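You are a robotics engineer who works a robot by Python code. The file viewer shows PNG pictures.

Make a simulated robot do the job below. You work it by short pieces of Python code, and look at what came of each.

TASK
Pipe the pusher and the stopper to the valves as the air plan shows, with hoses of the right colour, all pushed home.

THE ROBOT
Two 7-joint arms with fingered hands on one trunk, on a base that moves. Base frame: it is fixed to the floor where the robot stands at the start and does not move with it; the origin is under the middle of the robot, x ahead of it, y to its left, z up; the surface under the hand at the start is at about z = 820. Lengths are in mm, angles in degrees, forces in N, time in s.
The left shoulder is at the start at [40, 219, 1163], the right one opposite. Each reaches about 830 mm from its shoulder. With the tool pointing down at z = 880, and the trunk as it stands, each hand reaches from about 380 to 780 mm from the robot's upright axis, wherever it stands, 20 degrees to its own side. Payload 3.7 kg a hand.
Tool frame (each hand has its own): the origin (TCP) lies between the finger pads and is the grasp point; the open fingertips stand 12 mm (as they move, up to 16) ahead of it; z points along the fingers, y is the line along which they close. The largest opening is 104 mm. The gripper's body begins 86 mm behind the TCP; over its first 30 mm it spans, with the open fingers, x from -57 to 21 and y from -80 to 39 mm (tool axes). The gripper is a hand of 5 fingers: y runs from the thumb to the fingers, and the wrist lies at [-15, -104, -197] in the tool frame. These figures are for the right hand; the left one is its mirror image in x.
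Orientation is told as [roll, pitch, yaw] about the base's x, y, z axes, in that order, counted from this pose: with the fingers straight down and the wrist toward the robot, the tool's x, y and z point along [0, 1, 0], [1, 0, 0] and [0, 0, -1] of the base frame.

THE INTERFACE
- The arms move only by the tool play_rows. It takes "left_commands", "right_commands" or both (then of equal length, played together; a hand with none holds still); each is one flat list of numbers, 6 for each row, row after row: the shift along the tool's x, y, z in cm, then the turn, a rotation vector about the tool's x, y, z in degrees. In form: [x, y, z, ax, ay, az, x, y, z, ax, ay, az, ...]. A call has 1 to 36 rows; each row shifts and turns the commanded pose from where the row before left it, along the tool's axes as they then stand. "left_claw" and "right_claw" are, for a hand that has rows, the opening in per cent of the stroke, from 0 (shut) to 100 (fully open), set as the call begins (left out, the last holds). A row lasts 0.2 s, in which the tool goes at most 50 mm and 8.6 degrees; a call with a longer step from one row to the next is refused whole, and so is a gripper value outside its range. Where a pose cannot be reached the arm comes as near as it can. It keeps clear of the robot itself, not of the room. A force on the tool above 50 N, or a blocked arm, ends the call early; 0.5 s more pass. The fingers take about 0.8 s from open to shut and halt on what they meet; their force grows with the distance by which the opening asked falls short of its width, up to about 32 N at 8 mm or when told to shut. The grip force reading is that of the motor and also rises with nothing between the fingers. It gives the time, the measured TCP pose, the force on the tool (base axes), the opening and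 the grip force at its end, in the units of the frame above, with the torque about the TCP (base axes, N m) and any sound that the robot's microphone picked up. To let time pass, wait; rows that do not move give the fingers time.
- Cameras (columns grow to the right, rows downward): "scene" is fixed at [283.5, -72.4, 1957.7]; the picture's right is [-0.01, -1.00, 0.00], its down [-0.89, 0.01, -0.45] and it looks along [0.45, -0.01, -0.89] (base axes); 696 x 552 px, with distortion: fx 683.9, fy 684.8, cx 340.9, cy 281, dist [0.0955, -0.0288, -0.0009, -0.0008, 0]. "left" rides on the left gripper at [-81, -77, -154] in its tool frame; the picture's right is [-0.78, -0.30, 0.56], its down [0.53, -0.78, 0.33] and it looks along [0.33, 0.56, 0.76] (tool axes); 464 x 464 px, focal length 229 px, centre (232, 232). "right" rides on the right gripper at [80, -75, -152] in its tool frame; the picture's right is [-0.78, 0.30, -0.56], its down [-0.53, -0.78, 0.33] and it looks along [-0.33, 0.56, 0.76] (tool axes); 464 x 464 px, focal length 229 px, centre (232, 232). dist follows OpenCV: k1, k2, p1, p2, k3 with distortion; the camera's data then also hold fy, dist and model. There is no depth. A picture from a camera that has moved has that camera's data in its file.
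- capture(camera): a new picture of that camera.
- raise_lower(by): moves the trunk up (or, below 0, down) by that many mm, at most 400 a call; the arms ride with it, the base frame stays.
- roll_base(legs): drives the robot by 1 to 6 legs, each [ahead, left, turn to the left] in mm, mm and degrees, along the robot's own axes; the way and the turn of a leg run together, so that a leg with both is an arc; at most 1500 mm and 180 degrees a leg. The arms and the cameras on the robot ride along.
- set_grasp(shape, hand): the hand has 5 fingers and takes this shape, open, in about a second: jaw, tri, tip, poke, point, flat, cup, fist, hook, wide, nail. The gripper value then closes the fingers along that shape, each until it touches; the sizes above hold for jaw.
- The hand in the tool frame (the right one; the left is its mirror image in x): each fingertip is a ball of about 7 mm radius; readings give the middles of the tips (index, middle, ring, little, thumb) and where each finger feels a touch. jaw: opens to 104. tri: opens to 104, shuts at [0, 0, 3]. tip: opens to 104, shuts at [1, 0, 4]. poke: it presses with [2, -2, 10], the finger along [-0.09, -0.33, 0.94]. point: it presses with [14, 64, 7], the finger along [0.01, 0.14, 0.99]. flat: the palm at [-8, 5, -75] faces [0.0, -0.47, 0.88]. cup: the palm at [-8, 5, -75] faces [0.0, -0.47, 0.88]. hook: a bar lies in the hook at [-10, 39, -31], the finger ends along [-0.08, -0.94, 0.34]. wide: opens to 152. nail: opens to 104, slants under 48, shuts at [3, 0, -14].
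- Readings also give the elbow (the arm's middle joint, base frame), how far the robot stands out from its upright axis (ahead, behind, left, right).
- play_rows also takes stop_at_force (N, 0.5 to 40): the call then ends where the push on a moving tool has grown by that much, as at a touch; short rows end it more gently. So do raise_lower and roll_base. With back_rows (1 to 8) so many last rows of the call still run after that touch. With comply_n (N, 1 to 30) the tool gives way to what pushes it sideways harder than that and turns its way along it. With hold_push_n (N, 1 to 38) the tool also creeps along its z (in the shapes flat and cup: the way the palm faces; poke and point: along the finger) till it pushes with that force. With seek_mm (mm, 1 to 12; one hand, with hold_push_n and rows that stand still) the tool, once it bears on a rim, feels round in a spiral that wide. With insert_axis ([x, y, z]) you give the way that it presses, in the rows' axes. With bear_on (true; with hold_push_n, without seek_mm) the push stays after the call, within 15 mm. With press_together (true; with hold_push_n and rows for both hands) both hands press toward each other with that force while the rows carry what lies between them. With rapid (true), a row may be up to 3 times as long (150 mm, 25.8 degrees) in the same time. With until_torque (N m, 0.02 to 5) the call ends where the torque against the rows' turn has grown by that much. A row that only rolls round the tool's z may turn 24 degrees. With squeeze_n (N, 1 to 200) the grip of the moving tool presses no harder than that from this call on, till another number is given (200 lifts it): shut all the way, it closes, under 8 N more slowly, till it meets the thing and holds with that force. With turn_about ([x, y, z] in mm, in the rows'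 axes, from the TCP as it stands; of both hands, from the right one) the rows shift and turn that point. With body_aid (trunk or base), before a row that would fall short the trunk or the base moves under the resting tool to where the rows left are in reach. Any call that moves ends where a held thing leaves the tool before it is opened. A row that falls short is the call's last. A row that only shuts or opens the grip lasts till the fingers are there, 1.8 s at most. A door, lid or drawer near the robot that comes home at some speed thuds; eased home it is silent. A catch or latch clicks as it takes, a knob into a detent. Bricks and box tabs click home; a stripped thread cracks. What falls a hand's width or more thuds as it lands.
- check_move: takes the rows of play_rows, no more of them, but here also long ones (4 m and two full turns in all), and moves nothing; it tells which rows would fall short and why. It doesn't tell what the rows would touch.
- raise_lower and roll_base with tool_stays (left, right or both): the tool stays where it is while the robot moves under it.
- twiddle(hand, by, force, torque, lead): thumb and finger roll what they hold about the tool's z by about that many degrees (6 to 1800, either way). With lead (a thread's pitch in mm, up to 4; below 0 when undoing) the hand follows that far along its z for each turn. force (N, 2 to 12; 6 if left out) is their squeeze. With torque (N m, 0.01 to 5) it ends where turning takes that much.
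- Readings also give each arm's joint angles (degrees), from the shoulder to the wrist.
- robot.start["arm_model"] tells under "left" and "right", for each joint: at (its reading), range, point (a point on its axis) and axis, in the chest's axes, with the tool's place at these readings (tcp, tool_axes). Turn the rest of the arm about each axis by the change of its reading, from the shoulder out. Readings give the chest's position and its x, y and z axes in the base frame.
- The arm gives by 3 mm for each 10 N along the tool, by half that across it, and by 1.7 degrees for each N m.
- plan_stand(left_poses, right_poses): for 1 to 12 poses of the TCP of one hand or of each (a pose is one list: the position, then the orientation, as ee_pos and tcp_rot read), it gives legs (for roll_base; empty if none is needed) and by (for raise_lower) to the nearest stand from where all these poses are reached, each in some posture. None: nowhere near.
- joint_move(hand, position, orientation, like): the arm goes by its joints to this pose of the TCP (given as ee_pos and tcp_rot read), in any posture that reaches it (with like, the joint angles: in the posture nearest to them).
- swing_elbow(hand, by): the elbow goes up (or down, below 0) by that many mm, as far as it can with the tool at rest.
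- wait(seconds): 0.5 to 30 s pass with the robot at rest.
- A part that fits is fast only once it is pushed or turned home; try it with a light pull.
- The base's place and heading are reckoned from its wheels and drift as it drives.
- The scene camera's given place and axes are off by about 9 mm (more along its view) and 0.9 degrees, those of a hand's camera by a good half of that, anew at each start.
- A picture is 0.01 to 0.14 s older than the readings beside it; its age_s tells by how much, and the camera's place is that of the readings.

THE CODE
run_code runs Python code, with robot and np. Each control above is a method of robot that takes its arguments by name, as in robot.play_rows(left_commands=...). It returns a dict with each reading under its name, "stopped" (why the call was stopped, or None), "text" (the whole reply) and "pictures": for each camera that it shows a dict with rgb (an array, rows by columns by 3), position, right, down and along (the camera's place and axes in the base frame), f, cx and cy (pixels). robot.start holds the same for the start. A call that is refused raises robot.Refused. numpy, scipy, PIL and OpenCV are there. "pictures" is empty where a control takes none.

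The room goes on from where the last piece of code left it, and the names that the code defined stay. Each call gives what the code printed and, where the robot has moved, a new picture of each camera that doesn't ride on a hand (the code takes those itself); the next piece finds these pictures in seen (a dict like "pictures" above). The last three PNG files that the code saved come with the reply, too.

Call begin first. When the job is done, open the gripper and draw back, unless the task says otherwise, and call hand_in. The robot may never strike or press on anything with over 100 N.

Request:
begin()

```text
The code runs in /workdir/runs/start0.
t: 0.0
left_ee_pos: [490.9, 156.2, 1150.0]
left_tcp_rot: [0.1, 0.1, 0.0]
left_force: [0.3, -1.0, 0.7]
left_ft_torque: [0.03, 0.01, 0.03]
left_gripper_width: 103.9
left_gripper_force: 0.2
left_shape: jaw
left_fingertips: [[-5.8, 58.2, 2.7], [11.0, 58.8, 3.5], [28.3, 60.4, 0.0], [43.7, 57.3, -19.0], [0.1, -59.4, 2.5]]
left_joint angles: [96.1, 39.6, -61.1, 107.6, 69.6, -104.0, 59.5]
left_elbow: [292.3, 407.7, 1198.9]
right_ee_pos: [437.9, -225.8, 1084.7]
right_tcp_rot: [0.0, 0.1, 0.0]
right_force: [1.0, -0.3, -0.5]
right_ft_torque: [0.02, -0.01, 0.0]
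right_gripper_width: 103.5
right_gripper_force: 0.0
right_shape: jaw
right_fingertips: [[5.7, 58.4, 3.1], [-11.2, 59.0, 4.0], [-27.5, 59.0, -0.2], [-42.8, 57.2, -18.6], [0.0, -59.3, 2.0]]
right_joint angles: [73.3, 53.2, -42.6, 125.6, -114.2, 106.2, -124.0]
right_elbow: [235.4, -466.2, 1119.6]
trunk travel left (down, up): [-400.0, 71.0]
robot x, y, heading: [-1.0, -1.0, -0.0]
stands out: [566.0, 343.0, 482.0, 542.0]
chest position: [2.9, -1.7, 1162.2]
chest axes: [[1.0, 0.0, -0.0021], [0.0, 1.0, 0.0004], [0.0021, -0.0004, 1.0]]
at 0 s; pictures: scene
```

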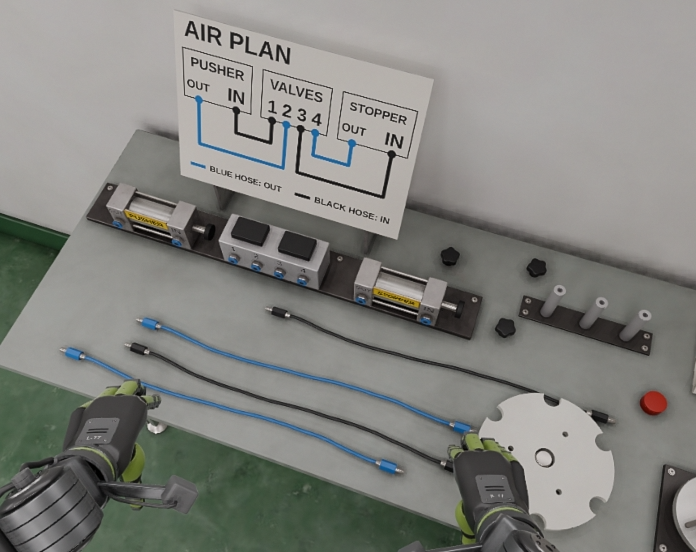

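```python
from PIL import Image
import cv2, os
print(robot.start.keys())
print(robot.start['arm_model'])
def save(name, rgb, scale=1, box=None):
    im=Image.fromarray(np.asarray(rgb).astype(np.uint8))
    if box: im=im.crop(box)
    if scale!=1: im=im.resize((int(im.width*scale),int(im.height*scale)),Image.LANCZOS)
    im.save(name)
P0={}
for c in ['scene','left','right']:
    r=robot.capture(camera=c)
    P0[c]=r['pictures'][c]
    print({k:v for k,v in P0[c].items() if k!='rgb'})
save('s.png',P0['scene']['rgb'],3,(60,150,520,400))
save('l.png',P0['left']['rgb'],2)
save('r.png',P0['right']['rgb'],2)
```

```text
dict_keys(['stopped', 'text', 't', 'left_ee_pos', 'left_tcp_rot', 'left_force', 'left_ft_torque', 'left_gripper_width', 'left_gripper_force', 'left_shape', 'left_fingertips', 'left_joint angles', 'left_elbow', 'right_ee_pos', 'right_tcp_rot', 'right_force', 'right_ft_torque', 'right_gripper_width', 'right_gripper_force', 'right_shape', 'right_fingertips', 'right_joint angles', 'right_elbow', 'trunk travel left (down, up)', 'robot x, y, heading', 'stands out', 'chest position', 'chest axes', 'pictures', 'arm_model'])
{'left': {'at': [96.1, 39.64, -61.07, 107.62, 69.59, -103.96, 59.45], 'range': [[-66.0, 170.0], [-23.0, 147.0], [-147.0, 147.0], [2.0, 144.0], [-164.0, 164.0], [-115.0, 115.0], [-172.0, 172.0]], 'point': [[37.5, 151.0, 0.6], [37.5, 219.6, 0.6], [110.4, 280.3, 8.5], [290.4, 408.5, 37.8], [331.2, 338.3, 88.7], [380.5, 172.0, 186.5], [413.7, 172.0, 142.7]], 'axis': [[0.0, -1.0, 0.0004], [-0.1084, 0.0004, 0.9941], [-0.7655, -0.638, -0.0832], [0.4017, -0.3729, -0.8364], [-0.2474, 0.8352, -0.4911], [-0.6862, -0.5089, -0.5197], [-0.6041, 0.0008, 0.7969]], 'slides': [False, False, False, False, False, False, False], 'tcp': [485.5, 156.8, -10.4], 'tool_axes':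 [[-0.0001, 1.0, -0.0011], [1.0, 0.0001, 0.0029], [0.0029, -0.0011, -1.0]]}, 'right': {'at': [73.33, 53.2, -42.65, 125.63, -114.22, 106.24, -123.97], 'range': [[-66.0, 170.0], [-23.0, 147.0], [-147.0, 147.0], [2.0, 144.0], [-164.0, 164.0], [-115.0, 115.0], [-172.0, 172.0]], 'point': [[37.5, -150.2, 0.7], [37.5, -218.7, 0.8], [92.2, -294.9, -15.5], [234.3, -464.6, -42.3], [276.3, -398.2, 12.6], [327.8, -239.7, 121.4], [361.0, -239.7, 77.6]], 'axis': [[0.0, -1.0, 0.0004], [-0.2848, -0.0004, -0.9586], [0.5743, -0.8008, -0.1703], [-0.3716, -0.4403, 0.8173], [0.2584, 0.7965, 0.5466], [-0.6608, 0.5585, -0.5015], [0.6044, -0.0003, -0.7967]], 'slides': [False, False, False, False, False, False, False], 'tcp': [432.8, -224.8, -75.5], 'tool_axes': [[-0.0001, 1.0, -0.0005], [1.0, 0.0001, 0.0032], [0.0032, -0.0005, -1.0]]}}
{'position': array([ 283.5,  -72.4, 1957.7]), 'right': array([-0.0123, -0.9999,  0.    ]), 'down': array([-0.8907,  0.011 , -0.4545]), 'along': array([ 0.4544, -0.0056, -0.8908]), 'f': 683.9, 'cx': 340.9, 'cy': 281.0, 'fy': 684.8, 'dist': array([ 0.0955, -0.0288, -0.0009, -0.0008,  0.    ]), 'model': 'radial', 'age_s': 0.078}
{'position': array([ 412.9,   74.8, 1303. ]), 'right': array([-0.2967, -0.7765, -0.556 ]), 'down': array([-0.7768,  0.5347, -0.3324]), 'along': array([ 0.5554,  0.3333, -0.7618]), 'f': 229.1, 'cx': 232.0, 'cy': 232.0, 'age_s': 0.085}
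{'position': array([ 363.3, -145.6, 1236.9]), 'right': array([ 0.2977, -0.7765,  0.5553]), 'down': array([-0.777 , -0.535 , -0.3315]), 'along': array([ 0.5546, -0.3329, -0.7627]), 'f': 229.1, 'cx': 232.0, 'cy': 232.0, 'age_s': 0.085}
at 0 s; pictures: s.png, l.png, r.png
```

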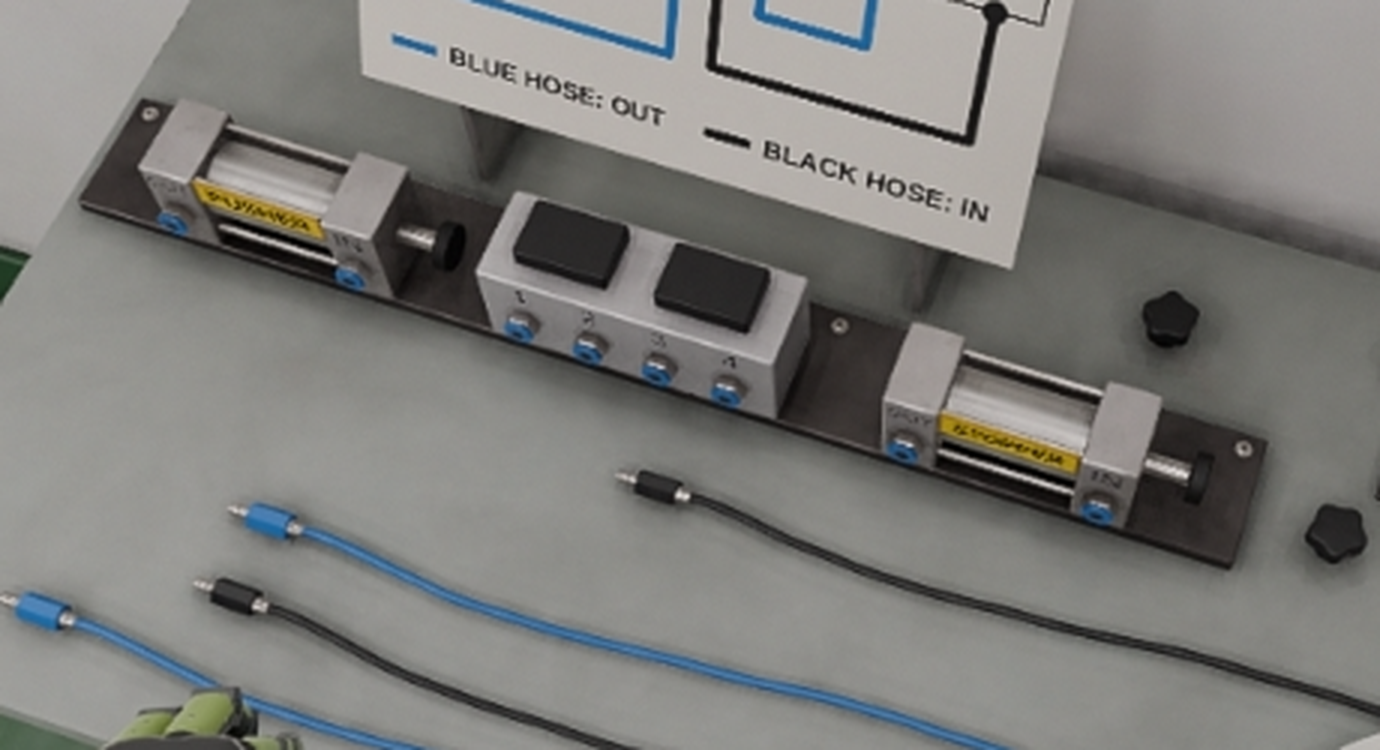

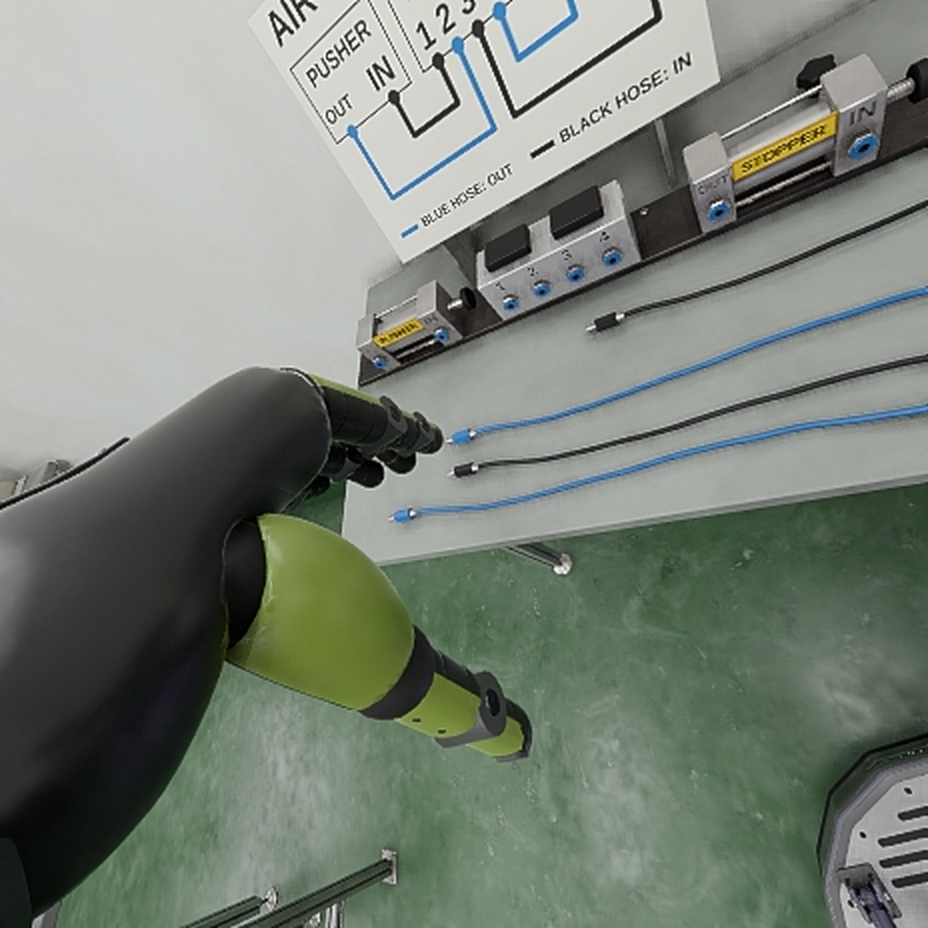

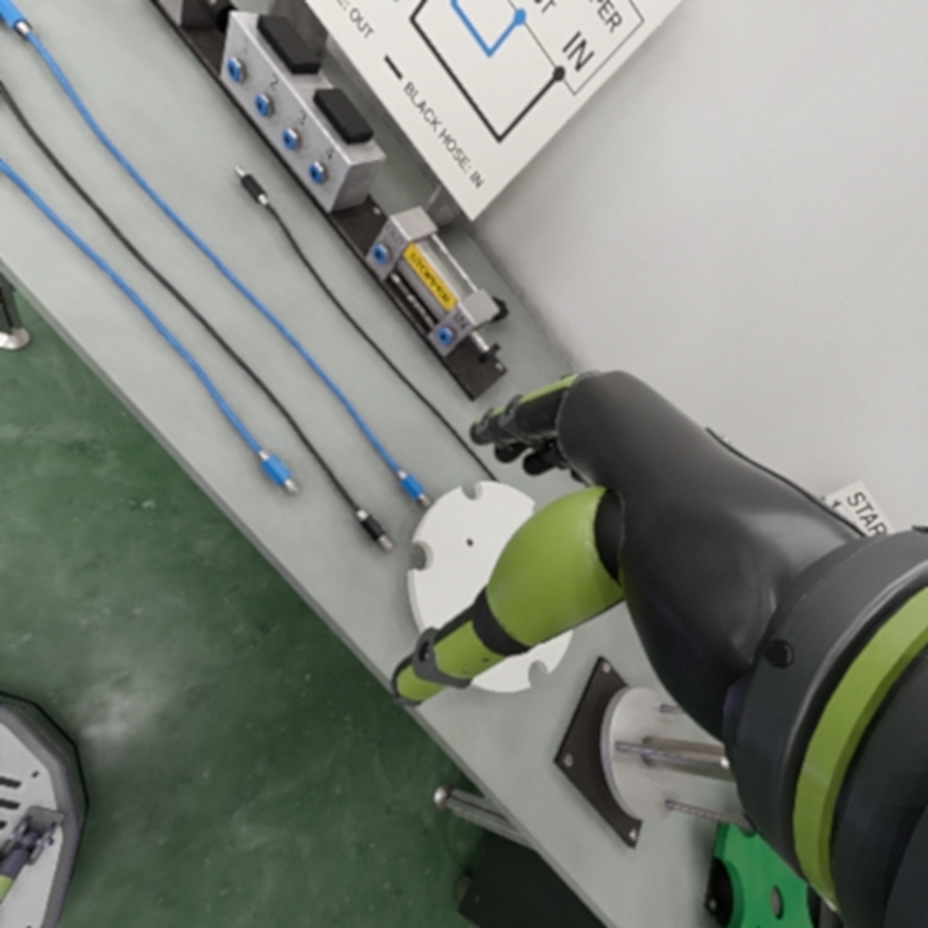

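```python
from scipy.spatial.transform import Rotation as Rot
def ray(p,u,v):
    if 'dist' in p:
        K=np.array([[p['f'],0,p['cx']],[0,p.get('fy',p['f']),p['cy']],[0,0,1]])
        x,y=cv2.undistortPoints(np.array([[[u,v]]],float),K,np.array(p['dist']))[0,0]
    else:
        x,y=(u-p['cx'])/p['f'],(v-p['cy'])/p['f']
    d=np.array(p['along'])+x*np.array(p['right'])+y*np.array(p['down'])
    return np.array(p['position'],float),d/np.linalg.norm(d)
def onz(p,u,v,z):
    o,d=ray(p,u,v); return o+d*(z-o[2])/d[2]
def proj(p,X):
    X=np.asarray(X,float)-p['position']
    c=np.array([X@p['right'],X@p['down'],X@p['along']])
    x,y=c[0]/c[2],c[1]/c[2]
    if 'dist' in p:
        k1,k2,p1,p2,k3=p['dist']; r2=x*x+y*y; f=1+k1*r2+k2*r2*r2+k3*r2**3
        x,y=x*f+2*p1*x*y+p2*(r2+2*x*x), y*f+p1*(r2+2*y*y)+2*p2*x*y
    return np.array([p['cx']+p['f']*x,p['cy']+p.get('fy',p['f'])*y])
def tri(obs):
    A=np.zeros((3,3));b=np.zeros(3)
    for p,u,v in obs:
        o,d=ray(p,u,v);M=np.eye(3)-np.outer(d,d);A+=M;b+=M@o
    X=np.linalg.solve(A,b)
    return X,[np.round(proj(p,X)-[u,v],1) for p,u,v in obs]
np.set_printoptions(precision=1,suppress=True)
S,L,R=P0['scene'],P0['left'],P0['right']
def s3(u,v): return (S,60+u/3,150+v/3)
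print('1',tri([s3(518,328),(L,510/2,303/2),(R,234/2,70/2)]))
print('2',tri([s3(587,350),(L,541/2,289/2),(R,262/2,104/2)]))
print('3',tri([s3(656,372),(L,575/2,274/2),(R,289/2,139/2)]))
print('4',tri([s3(726,395),(L,612/2,258/2),(R,316/2,173/2)]))
print('SO',tri([s3(902,450),(L,718/2,211/2),(R,379/2,254/2)]))
print('SI',tri([s3(1097,513),(L,862/2,147/2),(R,445/2,335/2)]))
print('PO',tri([s3(172,222),(L,380/2,362/2)]))
print('PI',tri([s3(349,278),(L,441/2,336/2)]))
print('blackA',tri([s3(657,487),(L,605/2,322/2),(R,252/2,186/2)]))
print('blueB',tri([s3(268,521),(L,462/2,437/2)]))
print('blackC',tri([s3(233,595),(L,464/2,470/2)]))
print('blueD',tri([s3(42,611),(L,403/2,515/2)]))
print('blueD r',tri([(S,388,466),(R,277/2,470/2)]))
print('disc hole',tri([(S,565,434),(R,470/2,542/2)]))
save('s.png',S['rgb'],4,(400,220,696,552))
save('s2.png',S['rgb'],4,(160,0,450,250))
```

```text
1 (array([891. , 113.4, 870.5]), [array([ 1.6, -3.2]), array([2.9, 2.5]), array([-1.7, -4.4])])
2 (array([874.1,  71.4, 872.5]), [array([ 1.4, -3. ]), array([2.8, 2.2]), array([-1.5, -3.8])])
3 (array([858.1,  29.7, 872.5]), [array([ 1.3, -2.8]), array([2.7, 2.2]), array([-1.2, -3.3])])
4 (array([841.4, -12.1, 873.2]), [array([ 1.2, -2.6]), array([2.6, 2. ]), array([-1.1, -2.8])])
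SO (array([ 801.5, -114.5,  874.7]), [array([ 0.6, -1.7]), array([2.1, 1.8]), array([-0.2, -1.7])])
SI (array([ 757.8, -222.9,  878.9]), [array([-0.6, -1.5]), array([2.1, 0.7]), array([ 0.1, -0.4])])
PO (array([935.3, 314.3, 911.9]), [array([ 0.9, -0.1]), array([-0.4,  0.3])])
PI (array([898.4, 211.2, 907.6]), [array([-0.6,  0.1]), array([ 0.3, -0.2])])
blackA (array([800.3,  31.6, 836.2]), [array([ 0.6, -3.2]), array([2.8, 1.5]), array([-1.8, -2.3])])
blueB (array([753.5, 246.8, 884.9]), [array([-0.3,  0.1]), array([ 0.2, -0.1])])
blackC (array([707.9, 259. , 888.4]), [array([0. , 0.1]), array([-0.,  0.])])
blueD (array([700.4, 357.9, 891.6]), [array([ 1. , -0.6]), array([-0.3,  0.7])])
blueD r (array([ 510.5, -150.6,  889. ]), [array([ 2. , -0.5]), array([-2.1, -0.7])])
disc hole (array([ 622.9, -457. ,  707.5]), [array([-17.1, -10.4]), array([ 5.8, 10.4])])
at 0 s; pictures: s.png, s2.png
```

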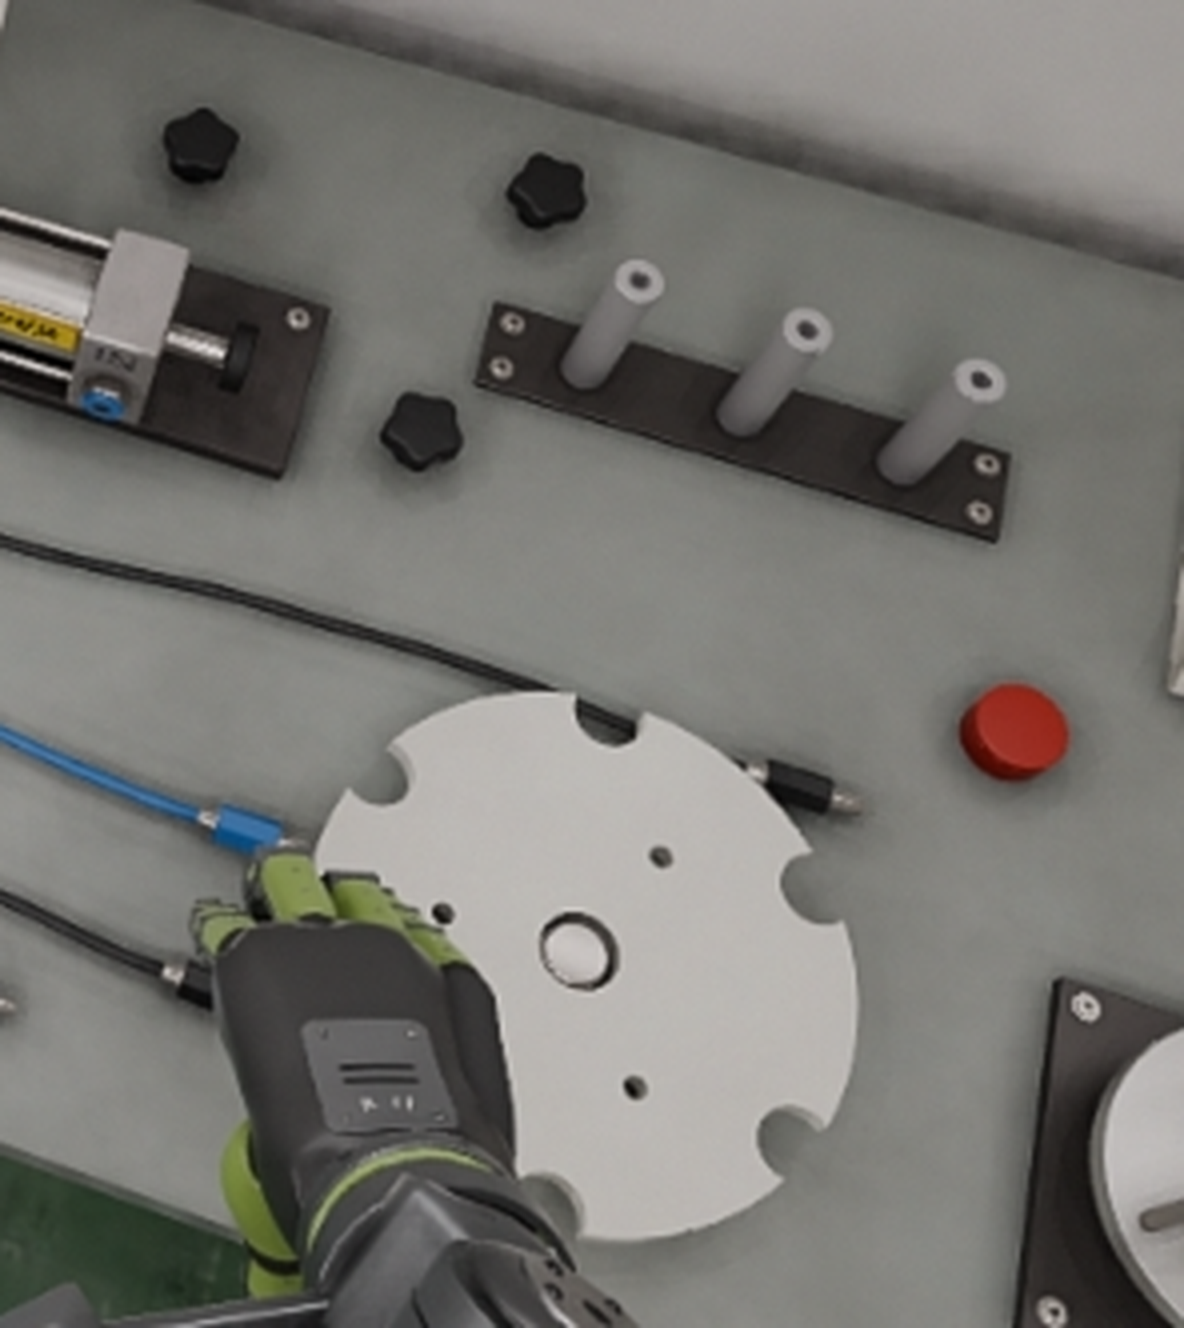

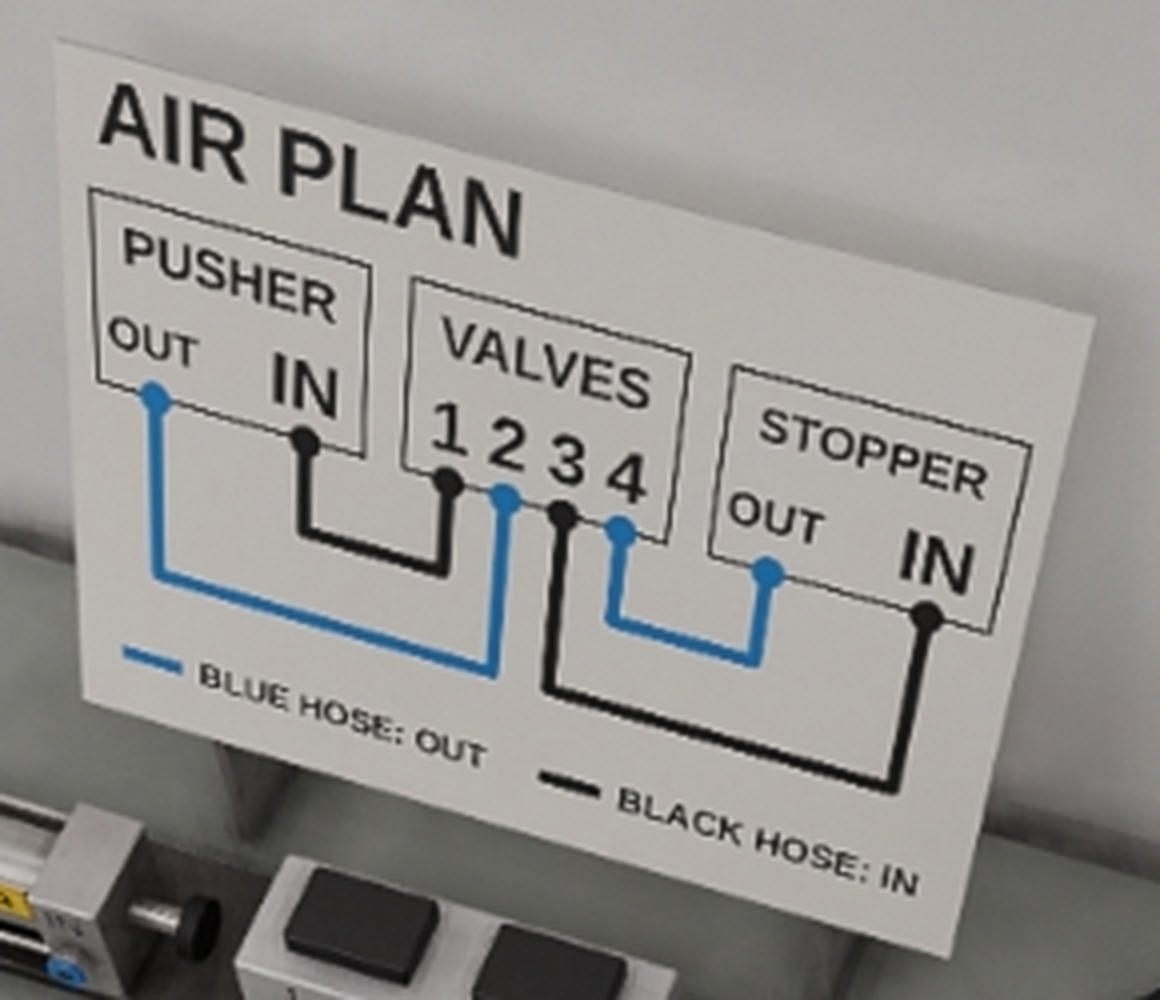

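```python
for n,(u,v) in dict(edgeL=(0,367),edgeM=(200,437),edgeR=(430,520),backL=(137,130),backR=(696,290),plateFL=(86,219),plateFR=(470,339),plateBR=(482,297),signfootL=(222,209),signfootR=(366,254)).items():
    print(n,onz(S,u,v,820))
for n,(u,v) in dict(A_l=(279,312),A_r=(600,417),B_l=(149,324),B_r=(462,427),C_l=(138,348),C_r=(450,467),D_l=(74,354),D_r=(388,466)).items():
    print(n,onz(S,u,v,828))
for sh in ['tip','tri']:
    r=robot.set_grasp(shape=sh,hand='left')
    print(sh,r['left_fingertips'],r['left_gripper_width'])
    for cl in [35,15]:
        r=robot.play_rows(left_commands=[0]*6*3,left_claw=cl)
        print(sh,cl,r['left_fingertips'],r['left_gripper_width'])
    p=robot.capture(camera='left')['pictures']['left']
    save(f'l_{sh}.png',p['rgb'],2)
print(r['text'])
```

```text
edgeL [705.1 507.9 820. ]
edgeM [576.3 157.9 820. ]
edgeR [ 441.4 -214.3  820. ]
backL [1219.8  338.7  820. ]
backR [ 837.3 -724.1  820. ]
plateFL [1003.8  410.5  820. ]
plateFR [ 745.  -308.5  820. ]
plateBR [ 827.6 -338.6  820. ]
signfootL [1025.2  152.   820. ]
signfootR [ 920.9 -128.1  820. ]
A_l [798.2  33.3 828. ]
A_r [ 601.  -506.8  828. ]
B_l [777.9 263.6 828. ]
B_r [ 585.  -277.5  828. ]
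C_l [732.5 277.2 828. ]
C_r [ 520.4 -251.8  828. ]
D_l [723.3 384.9 828. ]
D_r [ 522.7 -151.7  828. ]
tip [[0.0, 58.2, 3.2], [9.0, -4.0, -43.2], [24.3, -6.3, -51.0], [36.6, -9.3, -56.3], [0.1, -59.4, 2.5]] 103.2
tip 35 [[-0.1, 25.7, 4.4], [9.6, -4.2, -47.5], [25.6, -7.0, -54.9], [36.4, -7.4, -61.8], [-1.0, -26.3, 2.7]] 34.2
tip 15 [[0.2, 15.1, 3.3], [9.6, -4.2, -47.5], [25.6, -7.0, -54.9], [36.4, -7.4, -61.8], [-0.1, -15.1, 3.4]] 13.7
tri [[-7.9, 54.2, 3.7], [9.0, 52.2, 3.6], [25.6, -7.0, -54.9], [36.4, -7.4, -61.8], [-0.1, -59.5, 1.9]] 93.8
tri 35 [[-9.5, 25.5, 3.8], [8.4, 26.5, 4.1], [25.6, -7.0, -54.9], [35.8, -7.8, -60.8], [-0.1, -25.8, 3.3]] 34.5
tri 15 [[-9.4, 15.2, 4.0], [9.2, 15.2, 4.6], [25.6, -7.0, -54.9], [37.1, -8.3, -61.9], [0.0, -16.1, 3.5]] 15.1
t: 9.2
left_ee_pos: [488.7, 156.8, 1150.0]
left_tcp_rot: [0.1, 0.1, 0.0]
left_force: [-0.6, 0.0, 0.1]
left_mean force: [0.01, -0.01, 0.08]
left_ft_torque: [-0.03, 0.0, -0.03]
left_gripper_width: 15.1
left_gripper_force: 0.0
left_shape: tri
left_fingertips: [[-9.4, 15.2, 4.0], [9.2, 15.2, 4.6], [25.6, -7.0, -54.9], [37.1, -8.3, -61.9], [0.0, -16.1, 3.5]]
left_joint angles: [96.2, 39.7, -60.9, 107.8, 69.8, -104.2, 59.6]
left_elbow: [292.3, 407.7, 1198.9]
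right_ee_pos: [438.0, -226.1, 1084.6]
right_tcp_rot: [0.0, 0.1, 0.0]
right_force: [-0.3, 0.0, -0.8]
right_mean force: [-0.09, -0.27, -0.07]
right_ft_torque: [0.0, -0.02, 0.01]
right_gripper_width: 103.5
right_gripper_force: 0.0
right_shape: jaw
right_fingertips: [[5.7, 58.4, 3.1], [-11.2, 59.0, 4.0], [-27.5, 59.0, -0.2], [-42.8, 57.2, -18.6], [0.0, -59.3, 2.0]]
right_joint angles: [73.3, 53.2, -42.6, 125.5, -114.2, 106.2, -124.1]
right_elbow: [236.1, -465.8, 1119.2]
left joints allow a turn about the tool's z of: [140.0, -120.0]
trunk travel left (down, up): [-400.0, 71.0]
robot x, y, heading: [-1.0, -1.0, -0.0]
stands out: [543.0, 343.0, 482.0, 542.0]
chest position: [2.9, -1.7, 1162.2]
chest axes: [[1.0, 0.0, -0.0021], [0.0, 1.0, 0.0004], [0.0021, -0.0004, 1.0]]
at 9 s; pictures: scene, l_tip.png, l_tri.png
```

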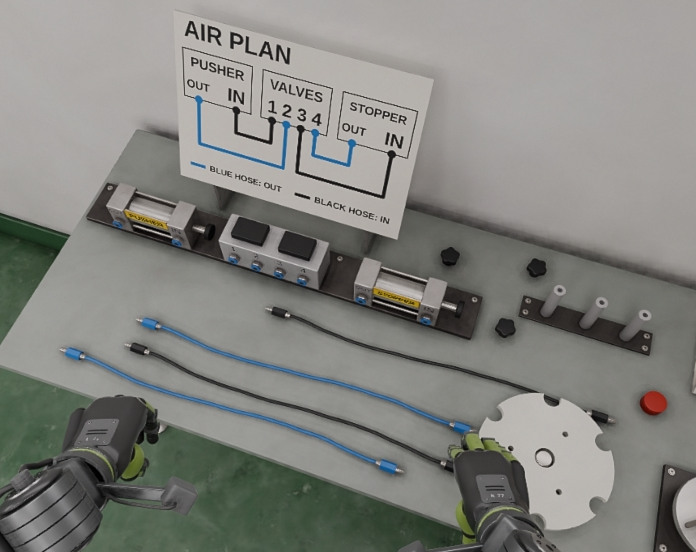

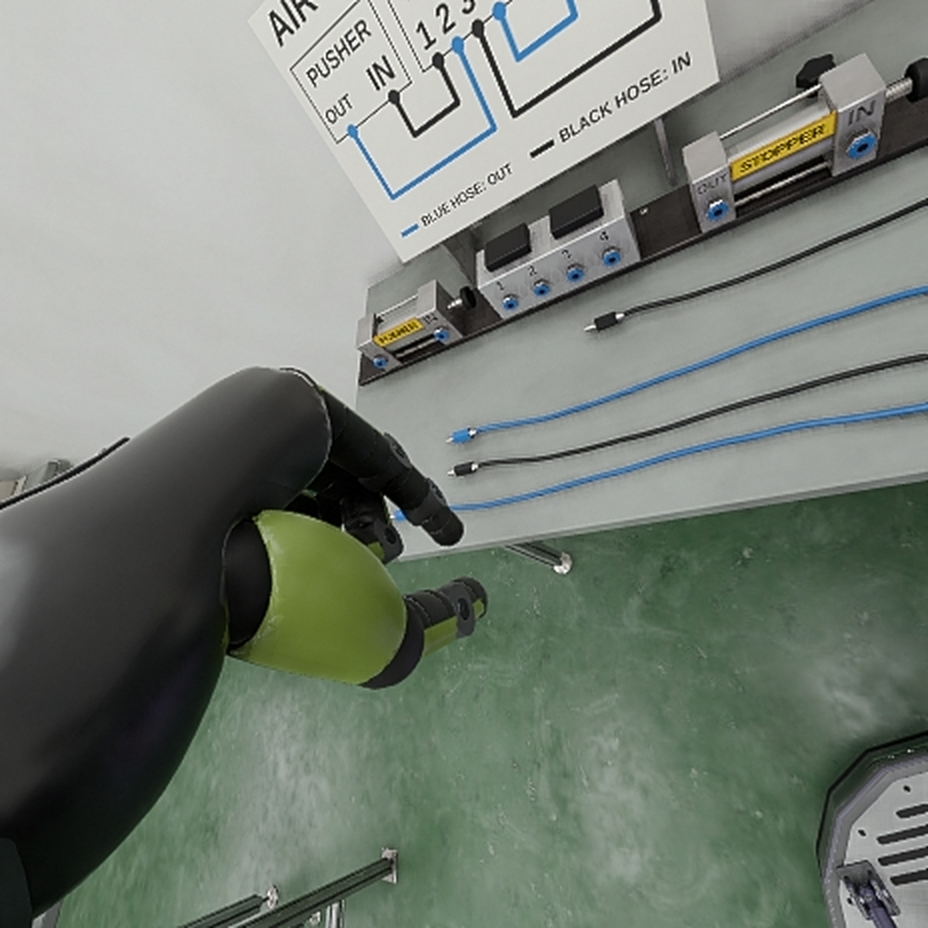

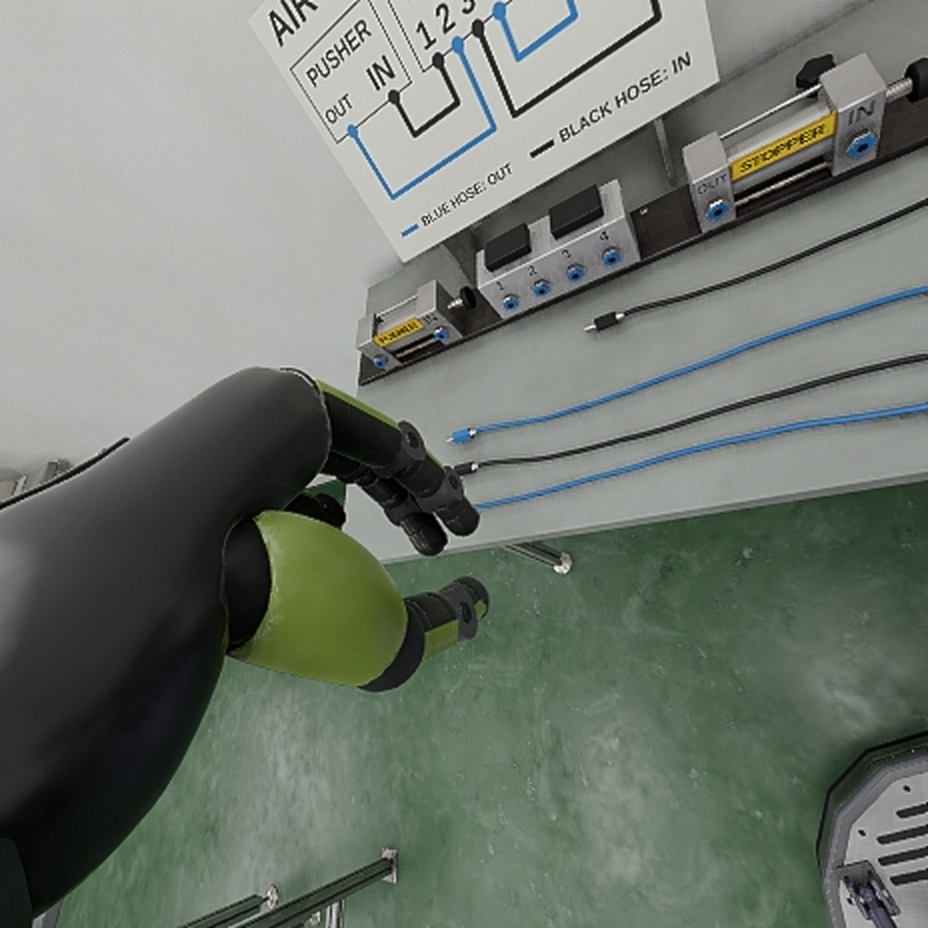

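```python
R0=np.array([[0,1,0],[1,0,0],[0,0,-1.]]).T
def Rof(rpy): return Rot.from_euler('xyz',rpy,degrees=True).as_matrix()@R0
def rpyof(Rm): return Rot.from_matrix(Rm@R0.T).as_euler('xyz',degrees=True)
ST={'r':r}
def upd(r):
    if 'left_ee_pos' in r: ST['r']=r
    return r
def pose(h,r=None):
    r=r or ST['r']
    return np.array(r[h+'_ee_pos'],float),Rof(r[h+'_tcp_rot'])
def rows_between(p0,Ra,p1,Rb,smm=30,sdeg=6,n=None):
    rv=Rot.from_matrix(Ra.T@Rb).as_rotvec(degrees=True)
    if n is None: n=max(1,int(np.ceil(max(np.linalg.norm(p1-p0)/smm,np.linalg.norm(rv)/sdeg))))
    rows=[];Rc=Ra.copy();dR=Rot.from_rotvec(rv/n,degrees=True).as_matrix()
    for i in range(n):
        rows.append(list(Rc.T@(p1-p0)/n/10)+list(rv/n));Rc=Rc@dR
    return rows
def flat(rows): return [float(x) for rr in rows for x in rr]
def brief(h,r=None):
    r=r or ST['r']
    print(h,'t',r['t'],'T',np.round(toT(r[h+'_ee_pos']),1),'rot',r[h+'_tcp_rot'],'F',np.round(RT.T@np.array(r.get(h+'_mean force',r[h+'_force'])),1),'w',r[h+'_gripper_width'],'g',r[h+'_gripper_force'],'stop',r['stopped'])
YT=-20.0
RT=Rot.from_euler('z',YT,degrees=True).as_matrix()
def toT(p): return RT.T@np.asarray(p,float)
def frT(p): return RT@np.asarray(p,float)
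def oriT(yaw,pitch=0,roll=0): return RT@Rot.from_euler('y',pitch,degrees=True).as_matrix()@Rot.from_euler('x',roll,degrees=True).as_matrix()@Rot.from_euler('z',yaw,degrees=True).as_matrix()@R0
def play(h,rows,claw=None,**kw):
    a={h+'_commands':flat(rows)}
    if claw is not None: a[h+'_claw']=claw
    return upd(robot.play_rows(**a,**kw))
def move(h,pT=None,Rm=None,smm=30,sdeg=6,claw=None,quiet=False,**kw):
    p0,Ra=pose(h)
    p1=p0 if pT is None else frT(pT); Rb=Ra if Rm is None else Rm
    rows=rows_between(p0,Ra,p1,Rb,smm,sdeg)
    for i in range(0,len(rows),36):
        r=play(h,rows[i:i+36],claw,**kw)
        if r['stopped']: break
    if not quiet or r['stopped']: brief(h,r)
    return r
def check(h,way):
    p0,Ra=pose(h);rows=[]
    for pT,Rb in way:
        p1=frT(pT);rows+=rows_between(p0,Ra,p1,Rb,80,20);p0,Ra=p1,Rb
    print(robot.check_move(**{h+'_commands':flat(rows)})['text'])
def cap(c):
    r=robot.capture(camera=c);upd(r)
    p=r['pictures'][c]
    if c!='scene': p['tcp'],p['R']=pose(c)
    return p
print('leg',toT(onz(L,281,283,0)))
print('leg',toT(onz(R,5,168,0)))
print('leg',toT(onz(R,221,398,0)))
print('other',toT(onz(L,195,432,0)),toT(onz(L,135,447,0)))
for z in (0,100,200,300): print('base',z,onz(L,409,425,z),onz(L,425,385,z),onz(R,43,400,z),onz(R,20,355,z))
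rr=robot.capture(camera='left');print(rr.keys());print(rr['text'])
```

```text
leg [637.9 727.5   0. ]
leg [642.1 710.8   0. ]
leg [ 646.3 -793.2   -0. ]
other [-161.4 1354.6    0. ] [-326.3 1885.9    0. ]
base 0 [122.2 237.6   0. ] [221.5 107.3   0. ] [ 143.  -217.1    0. ] [245.9 -61.9   0. ]
base 100 [144.5 225.1 100. ] [236.2 104.8 100. ] [ 160.8 -211.3  100. ] [255.4 -68.7 100. ]
base 200 [166.9 212.6 200. ] [250.9 102.3 200. ] [ 178.6 -205.5  200. ] [264.9 -75.4 200. ]
base 300 [189.2 200.1 300. ] [265.6  99.8 300. ] [ 196.4 -199.8  300. ] [274.4 -82.2 300. ]
dict_keys(['stopped', 'text', 'taken', 'pictures'])
taken
at 9 s; pictures: none, as the robot has not moved
```

```python
r=upd(robot.set_grasp(shape='tri',hand='right'))
r=upd(robot.roll_base(legs=[[0,0,-20],[160,330,0]]))
print(r['text'])
brief('left');brief('right')
a=cap('left');b=cap('right')
save('l.png',a['rgb'],2);save('r.png',b['rgb'],2)
```

```text
t: 14.1
left_ee_pos: [777.9, 228.6, 1149.8]
left_tcp_rot: [0.0, 0.2, -20.2]
left_force: [0.1, 0.2, -0.8]
left_ft_torque: [0.0, -0.02, -0.02]
left_gripper_width: 15.0
left_gripper_force: 0.1
left_shape: tri
left_fingertips: [[-9.4, 15.2, 4.0], [9.2, 15.2, 4.6], [25.6, -7.0, -54.9], [37.1, -8.3, -61.9], [0.0, -16.1, 3.5]]
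left_joint angles: [96.2, 39.7, -61.0, 107.7, 69.8, -104.2, 59.5]
left_elbow: [681.8, 535.2, 1197.5]
right_ee_pos: [596.7, -110.6, 1084.3]
right_tcp_rot: [-0.1, 0.2, -20.3]
right_force: [-0.6, 0.5, -0.2]
right_ft_torque: [-0.01, -0.01, 0.0]
right_gripper_width: 102.1
right_gripper_force: 0.1
right_shape: tri
right_fingertips: [[8.0, 58.5, 2.7], [-8.6, 59.6, 4.3], [-25.7, -6.5, -54.1], [-36.6, -8.0, -61.3], [0.5, -60.1, 1.6]]
right_joint angles: [73.4, 53.1, -42.7, 125.6, -114.2, 106.3, -124.0]
right_elbow: [327.9, -267.7, 1123.1]
trunk travel left (down, up): [-400.0, 71.0]
robot x, y, heading: [266.7, 253.4, -20.7]
stands out: [544.0, 343.0, 483.0, 541.0]
chest position: [267.2, 250.8, 1162.6]
chest axes: [[0.9377, -0.3475, -0.0025], [0.3475, 0.9377, -0.0002], [0.0024, -0.0007, 1.0]]
left t 14.1 T [ 652.8  480.9 1149.8] rot [0.0, 0.2, -20.2] F [ 0.   0.2 -0.8] w 15.0 g 0.1 stop None
right t 14.1 T [ 598.5  100.2 1084.3] rot [-0.1, 0.2, -20.3] F [-0.7  0.3 -0.2] w 102.1 g 0.1 stop None
at 14 s; pictures: scene, l.png, r.png
```

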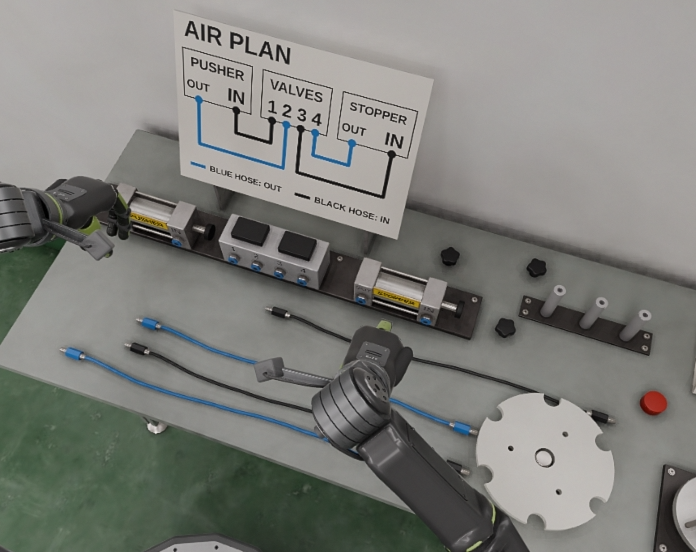

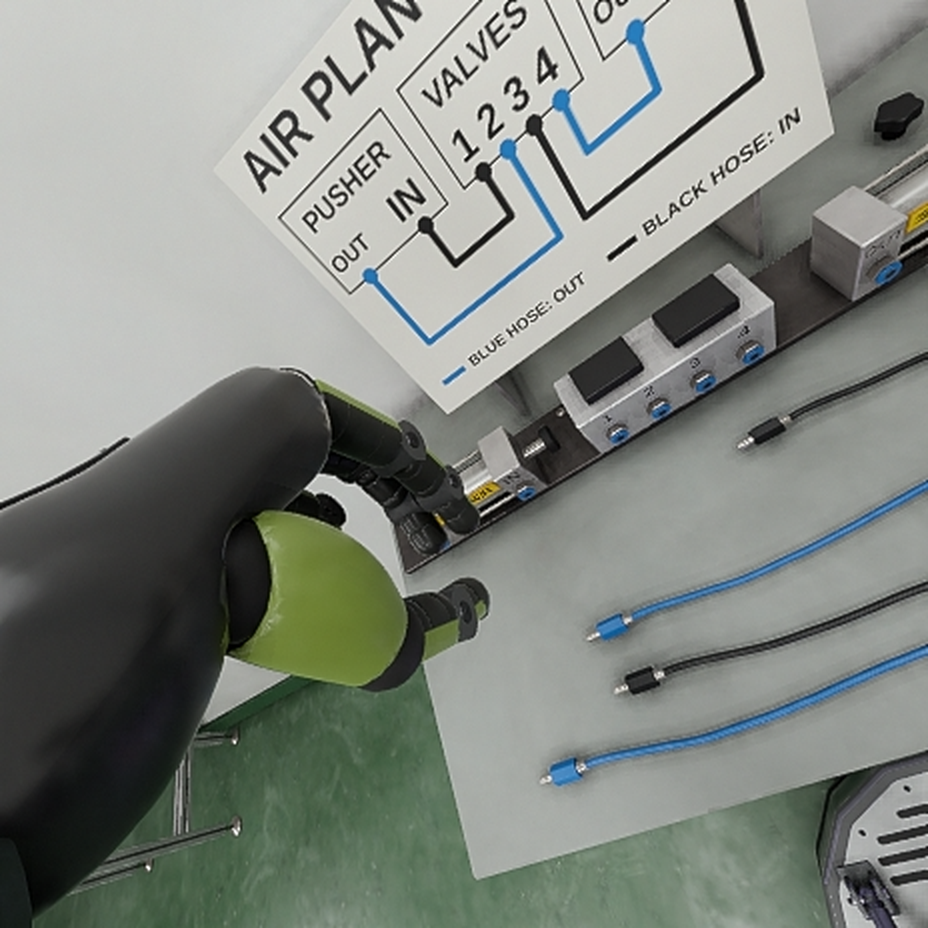

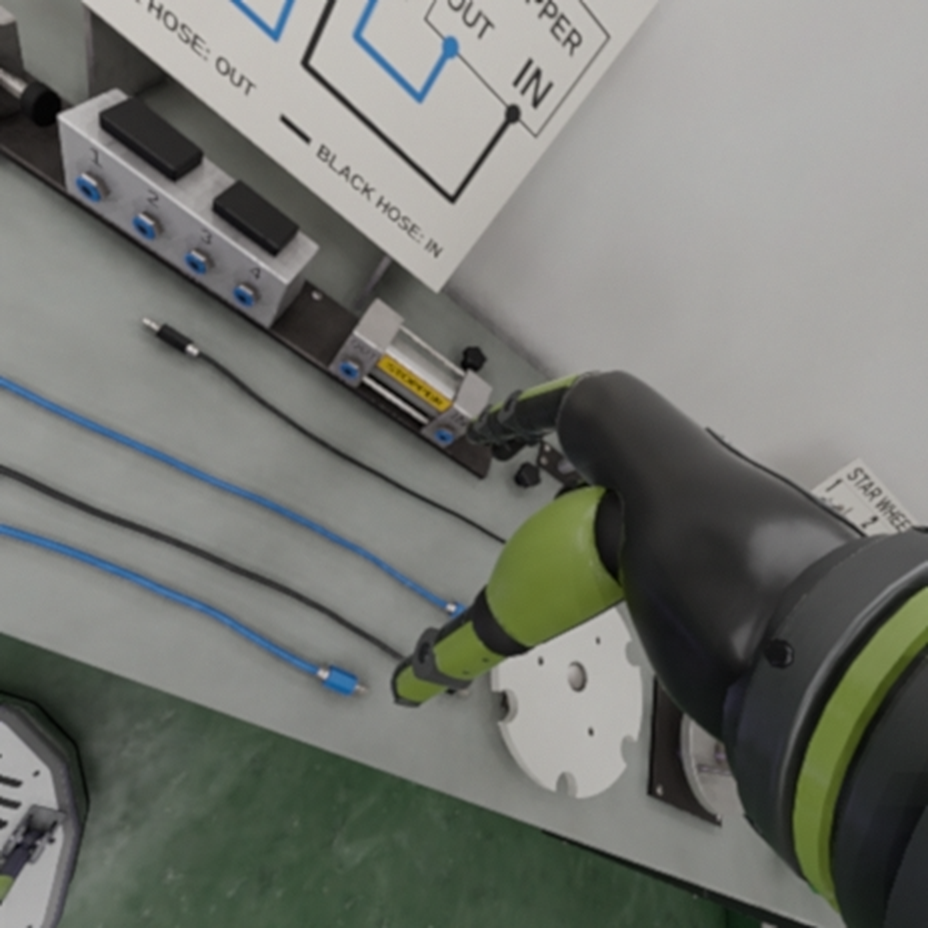

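```python
move('right',[540,0,1090],oriT(0),claw=35)
V=[]
def view(h,pT,Rm,store=None):
    r=move(h,pT,Rm)
    upd(robot.wait(seconds=0.5))
    p=cap(h); (V if store is None else store).append(p); print('   joints',ST['r'][h+'_joint angles'])
    return p
check('left',[([660,470,960],oriT(0)),([690,470,910],oriT(0,-25)),([690,400,920],oriT(45)),([690,400,920],oriT(90))])
view('left',[660,470,960],oriT(0))
view('left',[690,470,910],oriT(0,-25))
view('left',[690,400,920],oriT(45))
save('l.png',np.hstack([v['rgb'] for v in V]),1.3)
```

```text
right t 15.9 T [ 537.3    0.1 1091.5] rot [0.0, 0.1, -20.3] F [-0.5 -0.9  0.2] w 36.4 g 0.1 stop None
every row is in reach
left fingertips at the last pose, as now bent (base frame): [[798.0, 150.0, 915.0], [781.0, 156.0, 915.0], [759.0, 141.0, 974.0], [747.0, 144.0, 981.0], [779.0, 124.0, 916.0]]
left t 17.8 T [660.7 468.8 959.9] rot [0.0, 0.2, -20.2] F [ 0.1  0.5 -0.5] w 15.0 g 0.1 stop None
   joints [72.9, 43.3, -71.5, 116.1, 47.2, -87.3, 67.3]
left t 19.8 T [688.2 470.  909.9] rot [0.3, -25.1, -20.2] F [ 1.2 -0.7  0.3] w 15.0 g 0.2 stop None
   joints [58.8, 46.3, -79.0, 121.4, 4.7, -75.8, 81.2]
left t 22.7 T [690.6 400.  919.9] rot [-0.2, 0.0, 25.3] F [-0.1  0.1  0.3] w 15.0 g 0.0 stop None
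   joints [69.1, 14.7, -72.2, 91.7, 33.1, -115.7, 104.9]
at 23 s; pictures: scene, l.png
```

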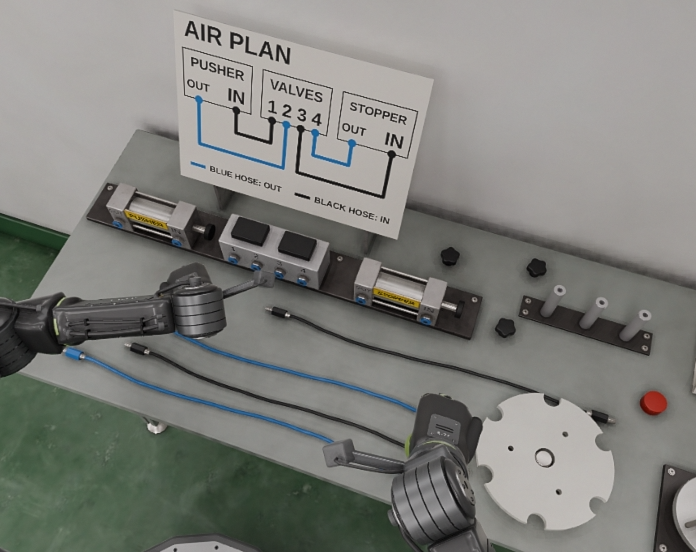

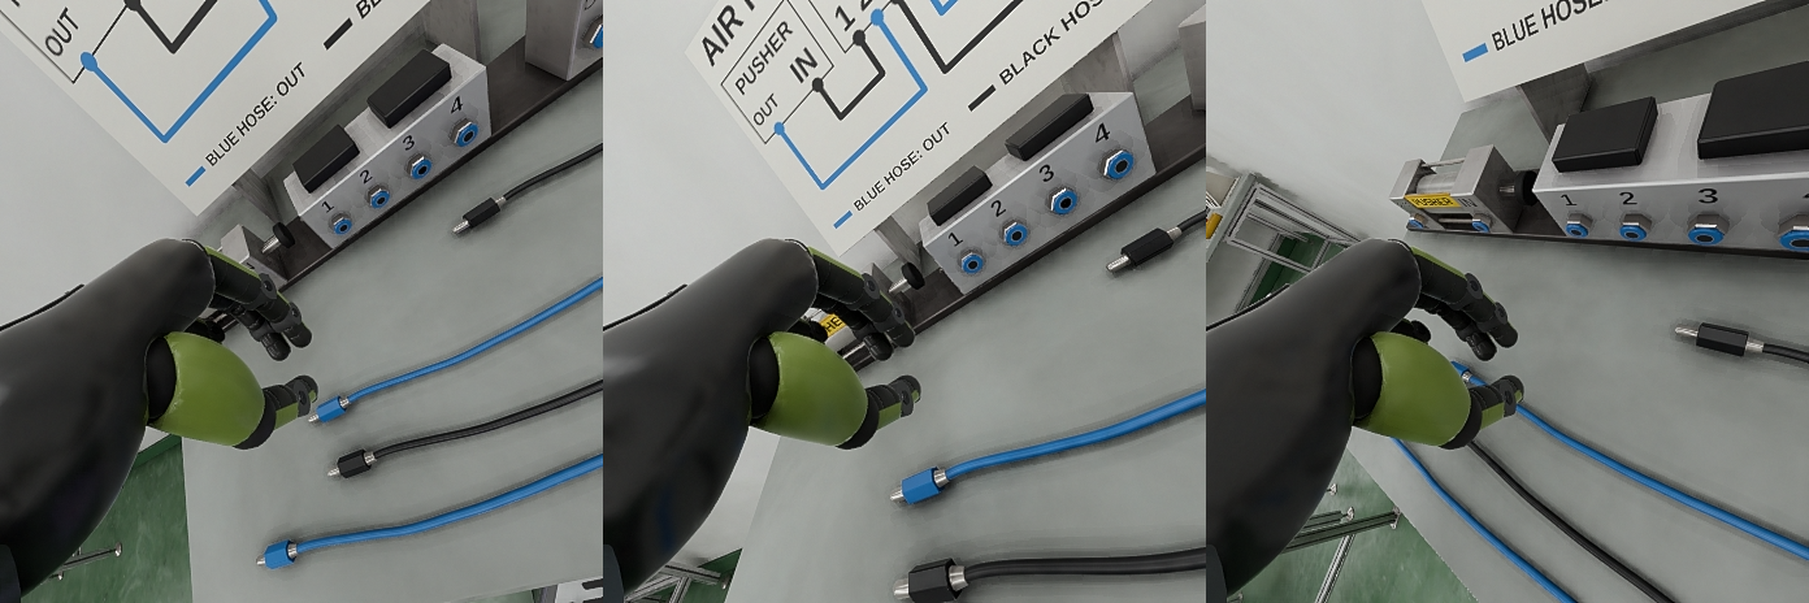

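```python
view('left',[680,380,900],oriT(0,-35))
view('left',[700,400,900],oriT(-45,-25))
view('left',[720,400,890],oriT(-90,-25))
view('left',[720,330,890],oriT(-90,0))
save('l.png',np.vstack([np.hstack([v['rgb'] for v in V[3:5]]),np.hstack([v['rgb'] for v in V[5:7]])]),1.5)
b=cap('right');save('r.png',b['rgb'],2)
```

```text
left t 25.6 T [679.8 380.1 901.1] rot [-0.2, -35.2, -20.0] F [ 0.4 -0.1  0.6] w 15.0 g 0.0 stop None
   joints [70.4, 29.1, -102.7, 116.8, -7.9, -88.9, 101.8]
left t 28.0 T [701.9 401.3 900.6] rot [18.4, -17.1, -68.2] F [0.3 0.  0.2] w 15.0 g 0.0 stop None
   joints [94.0, 40.0, -117.2, 111.4, 17.3, -37.5, 65.9]
left t 30.8 T [720.7 399.8 888.1] rot [24.9, -0.3, -109.8] F [ 0.3 -0.2 -0.2] w 15.0 g 0.1 stop None
   joints [113.3, 21.7, -146.8, 91.2, 13.5, 10.4, 58.2]
left t 32.8 T [717.9 331.8 892.6] rot [0.0, 0.2, -110.1] F [ 0.2  0.1 -0.2] w 15.0 g 0.2 stop None
   joints [105.1, 7.0, -142.2, 61.9, -1.8, 44.0, 95.3]
at 33 s; pictures: scene, l.png, r.png
```

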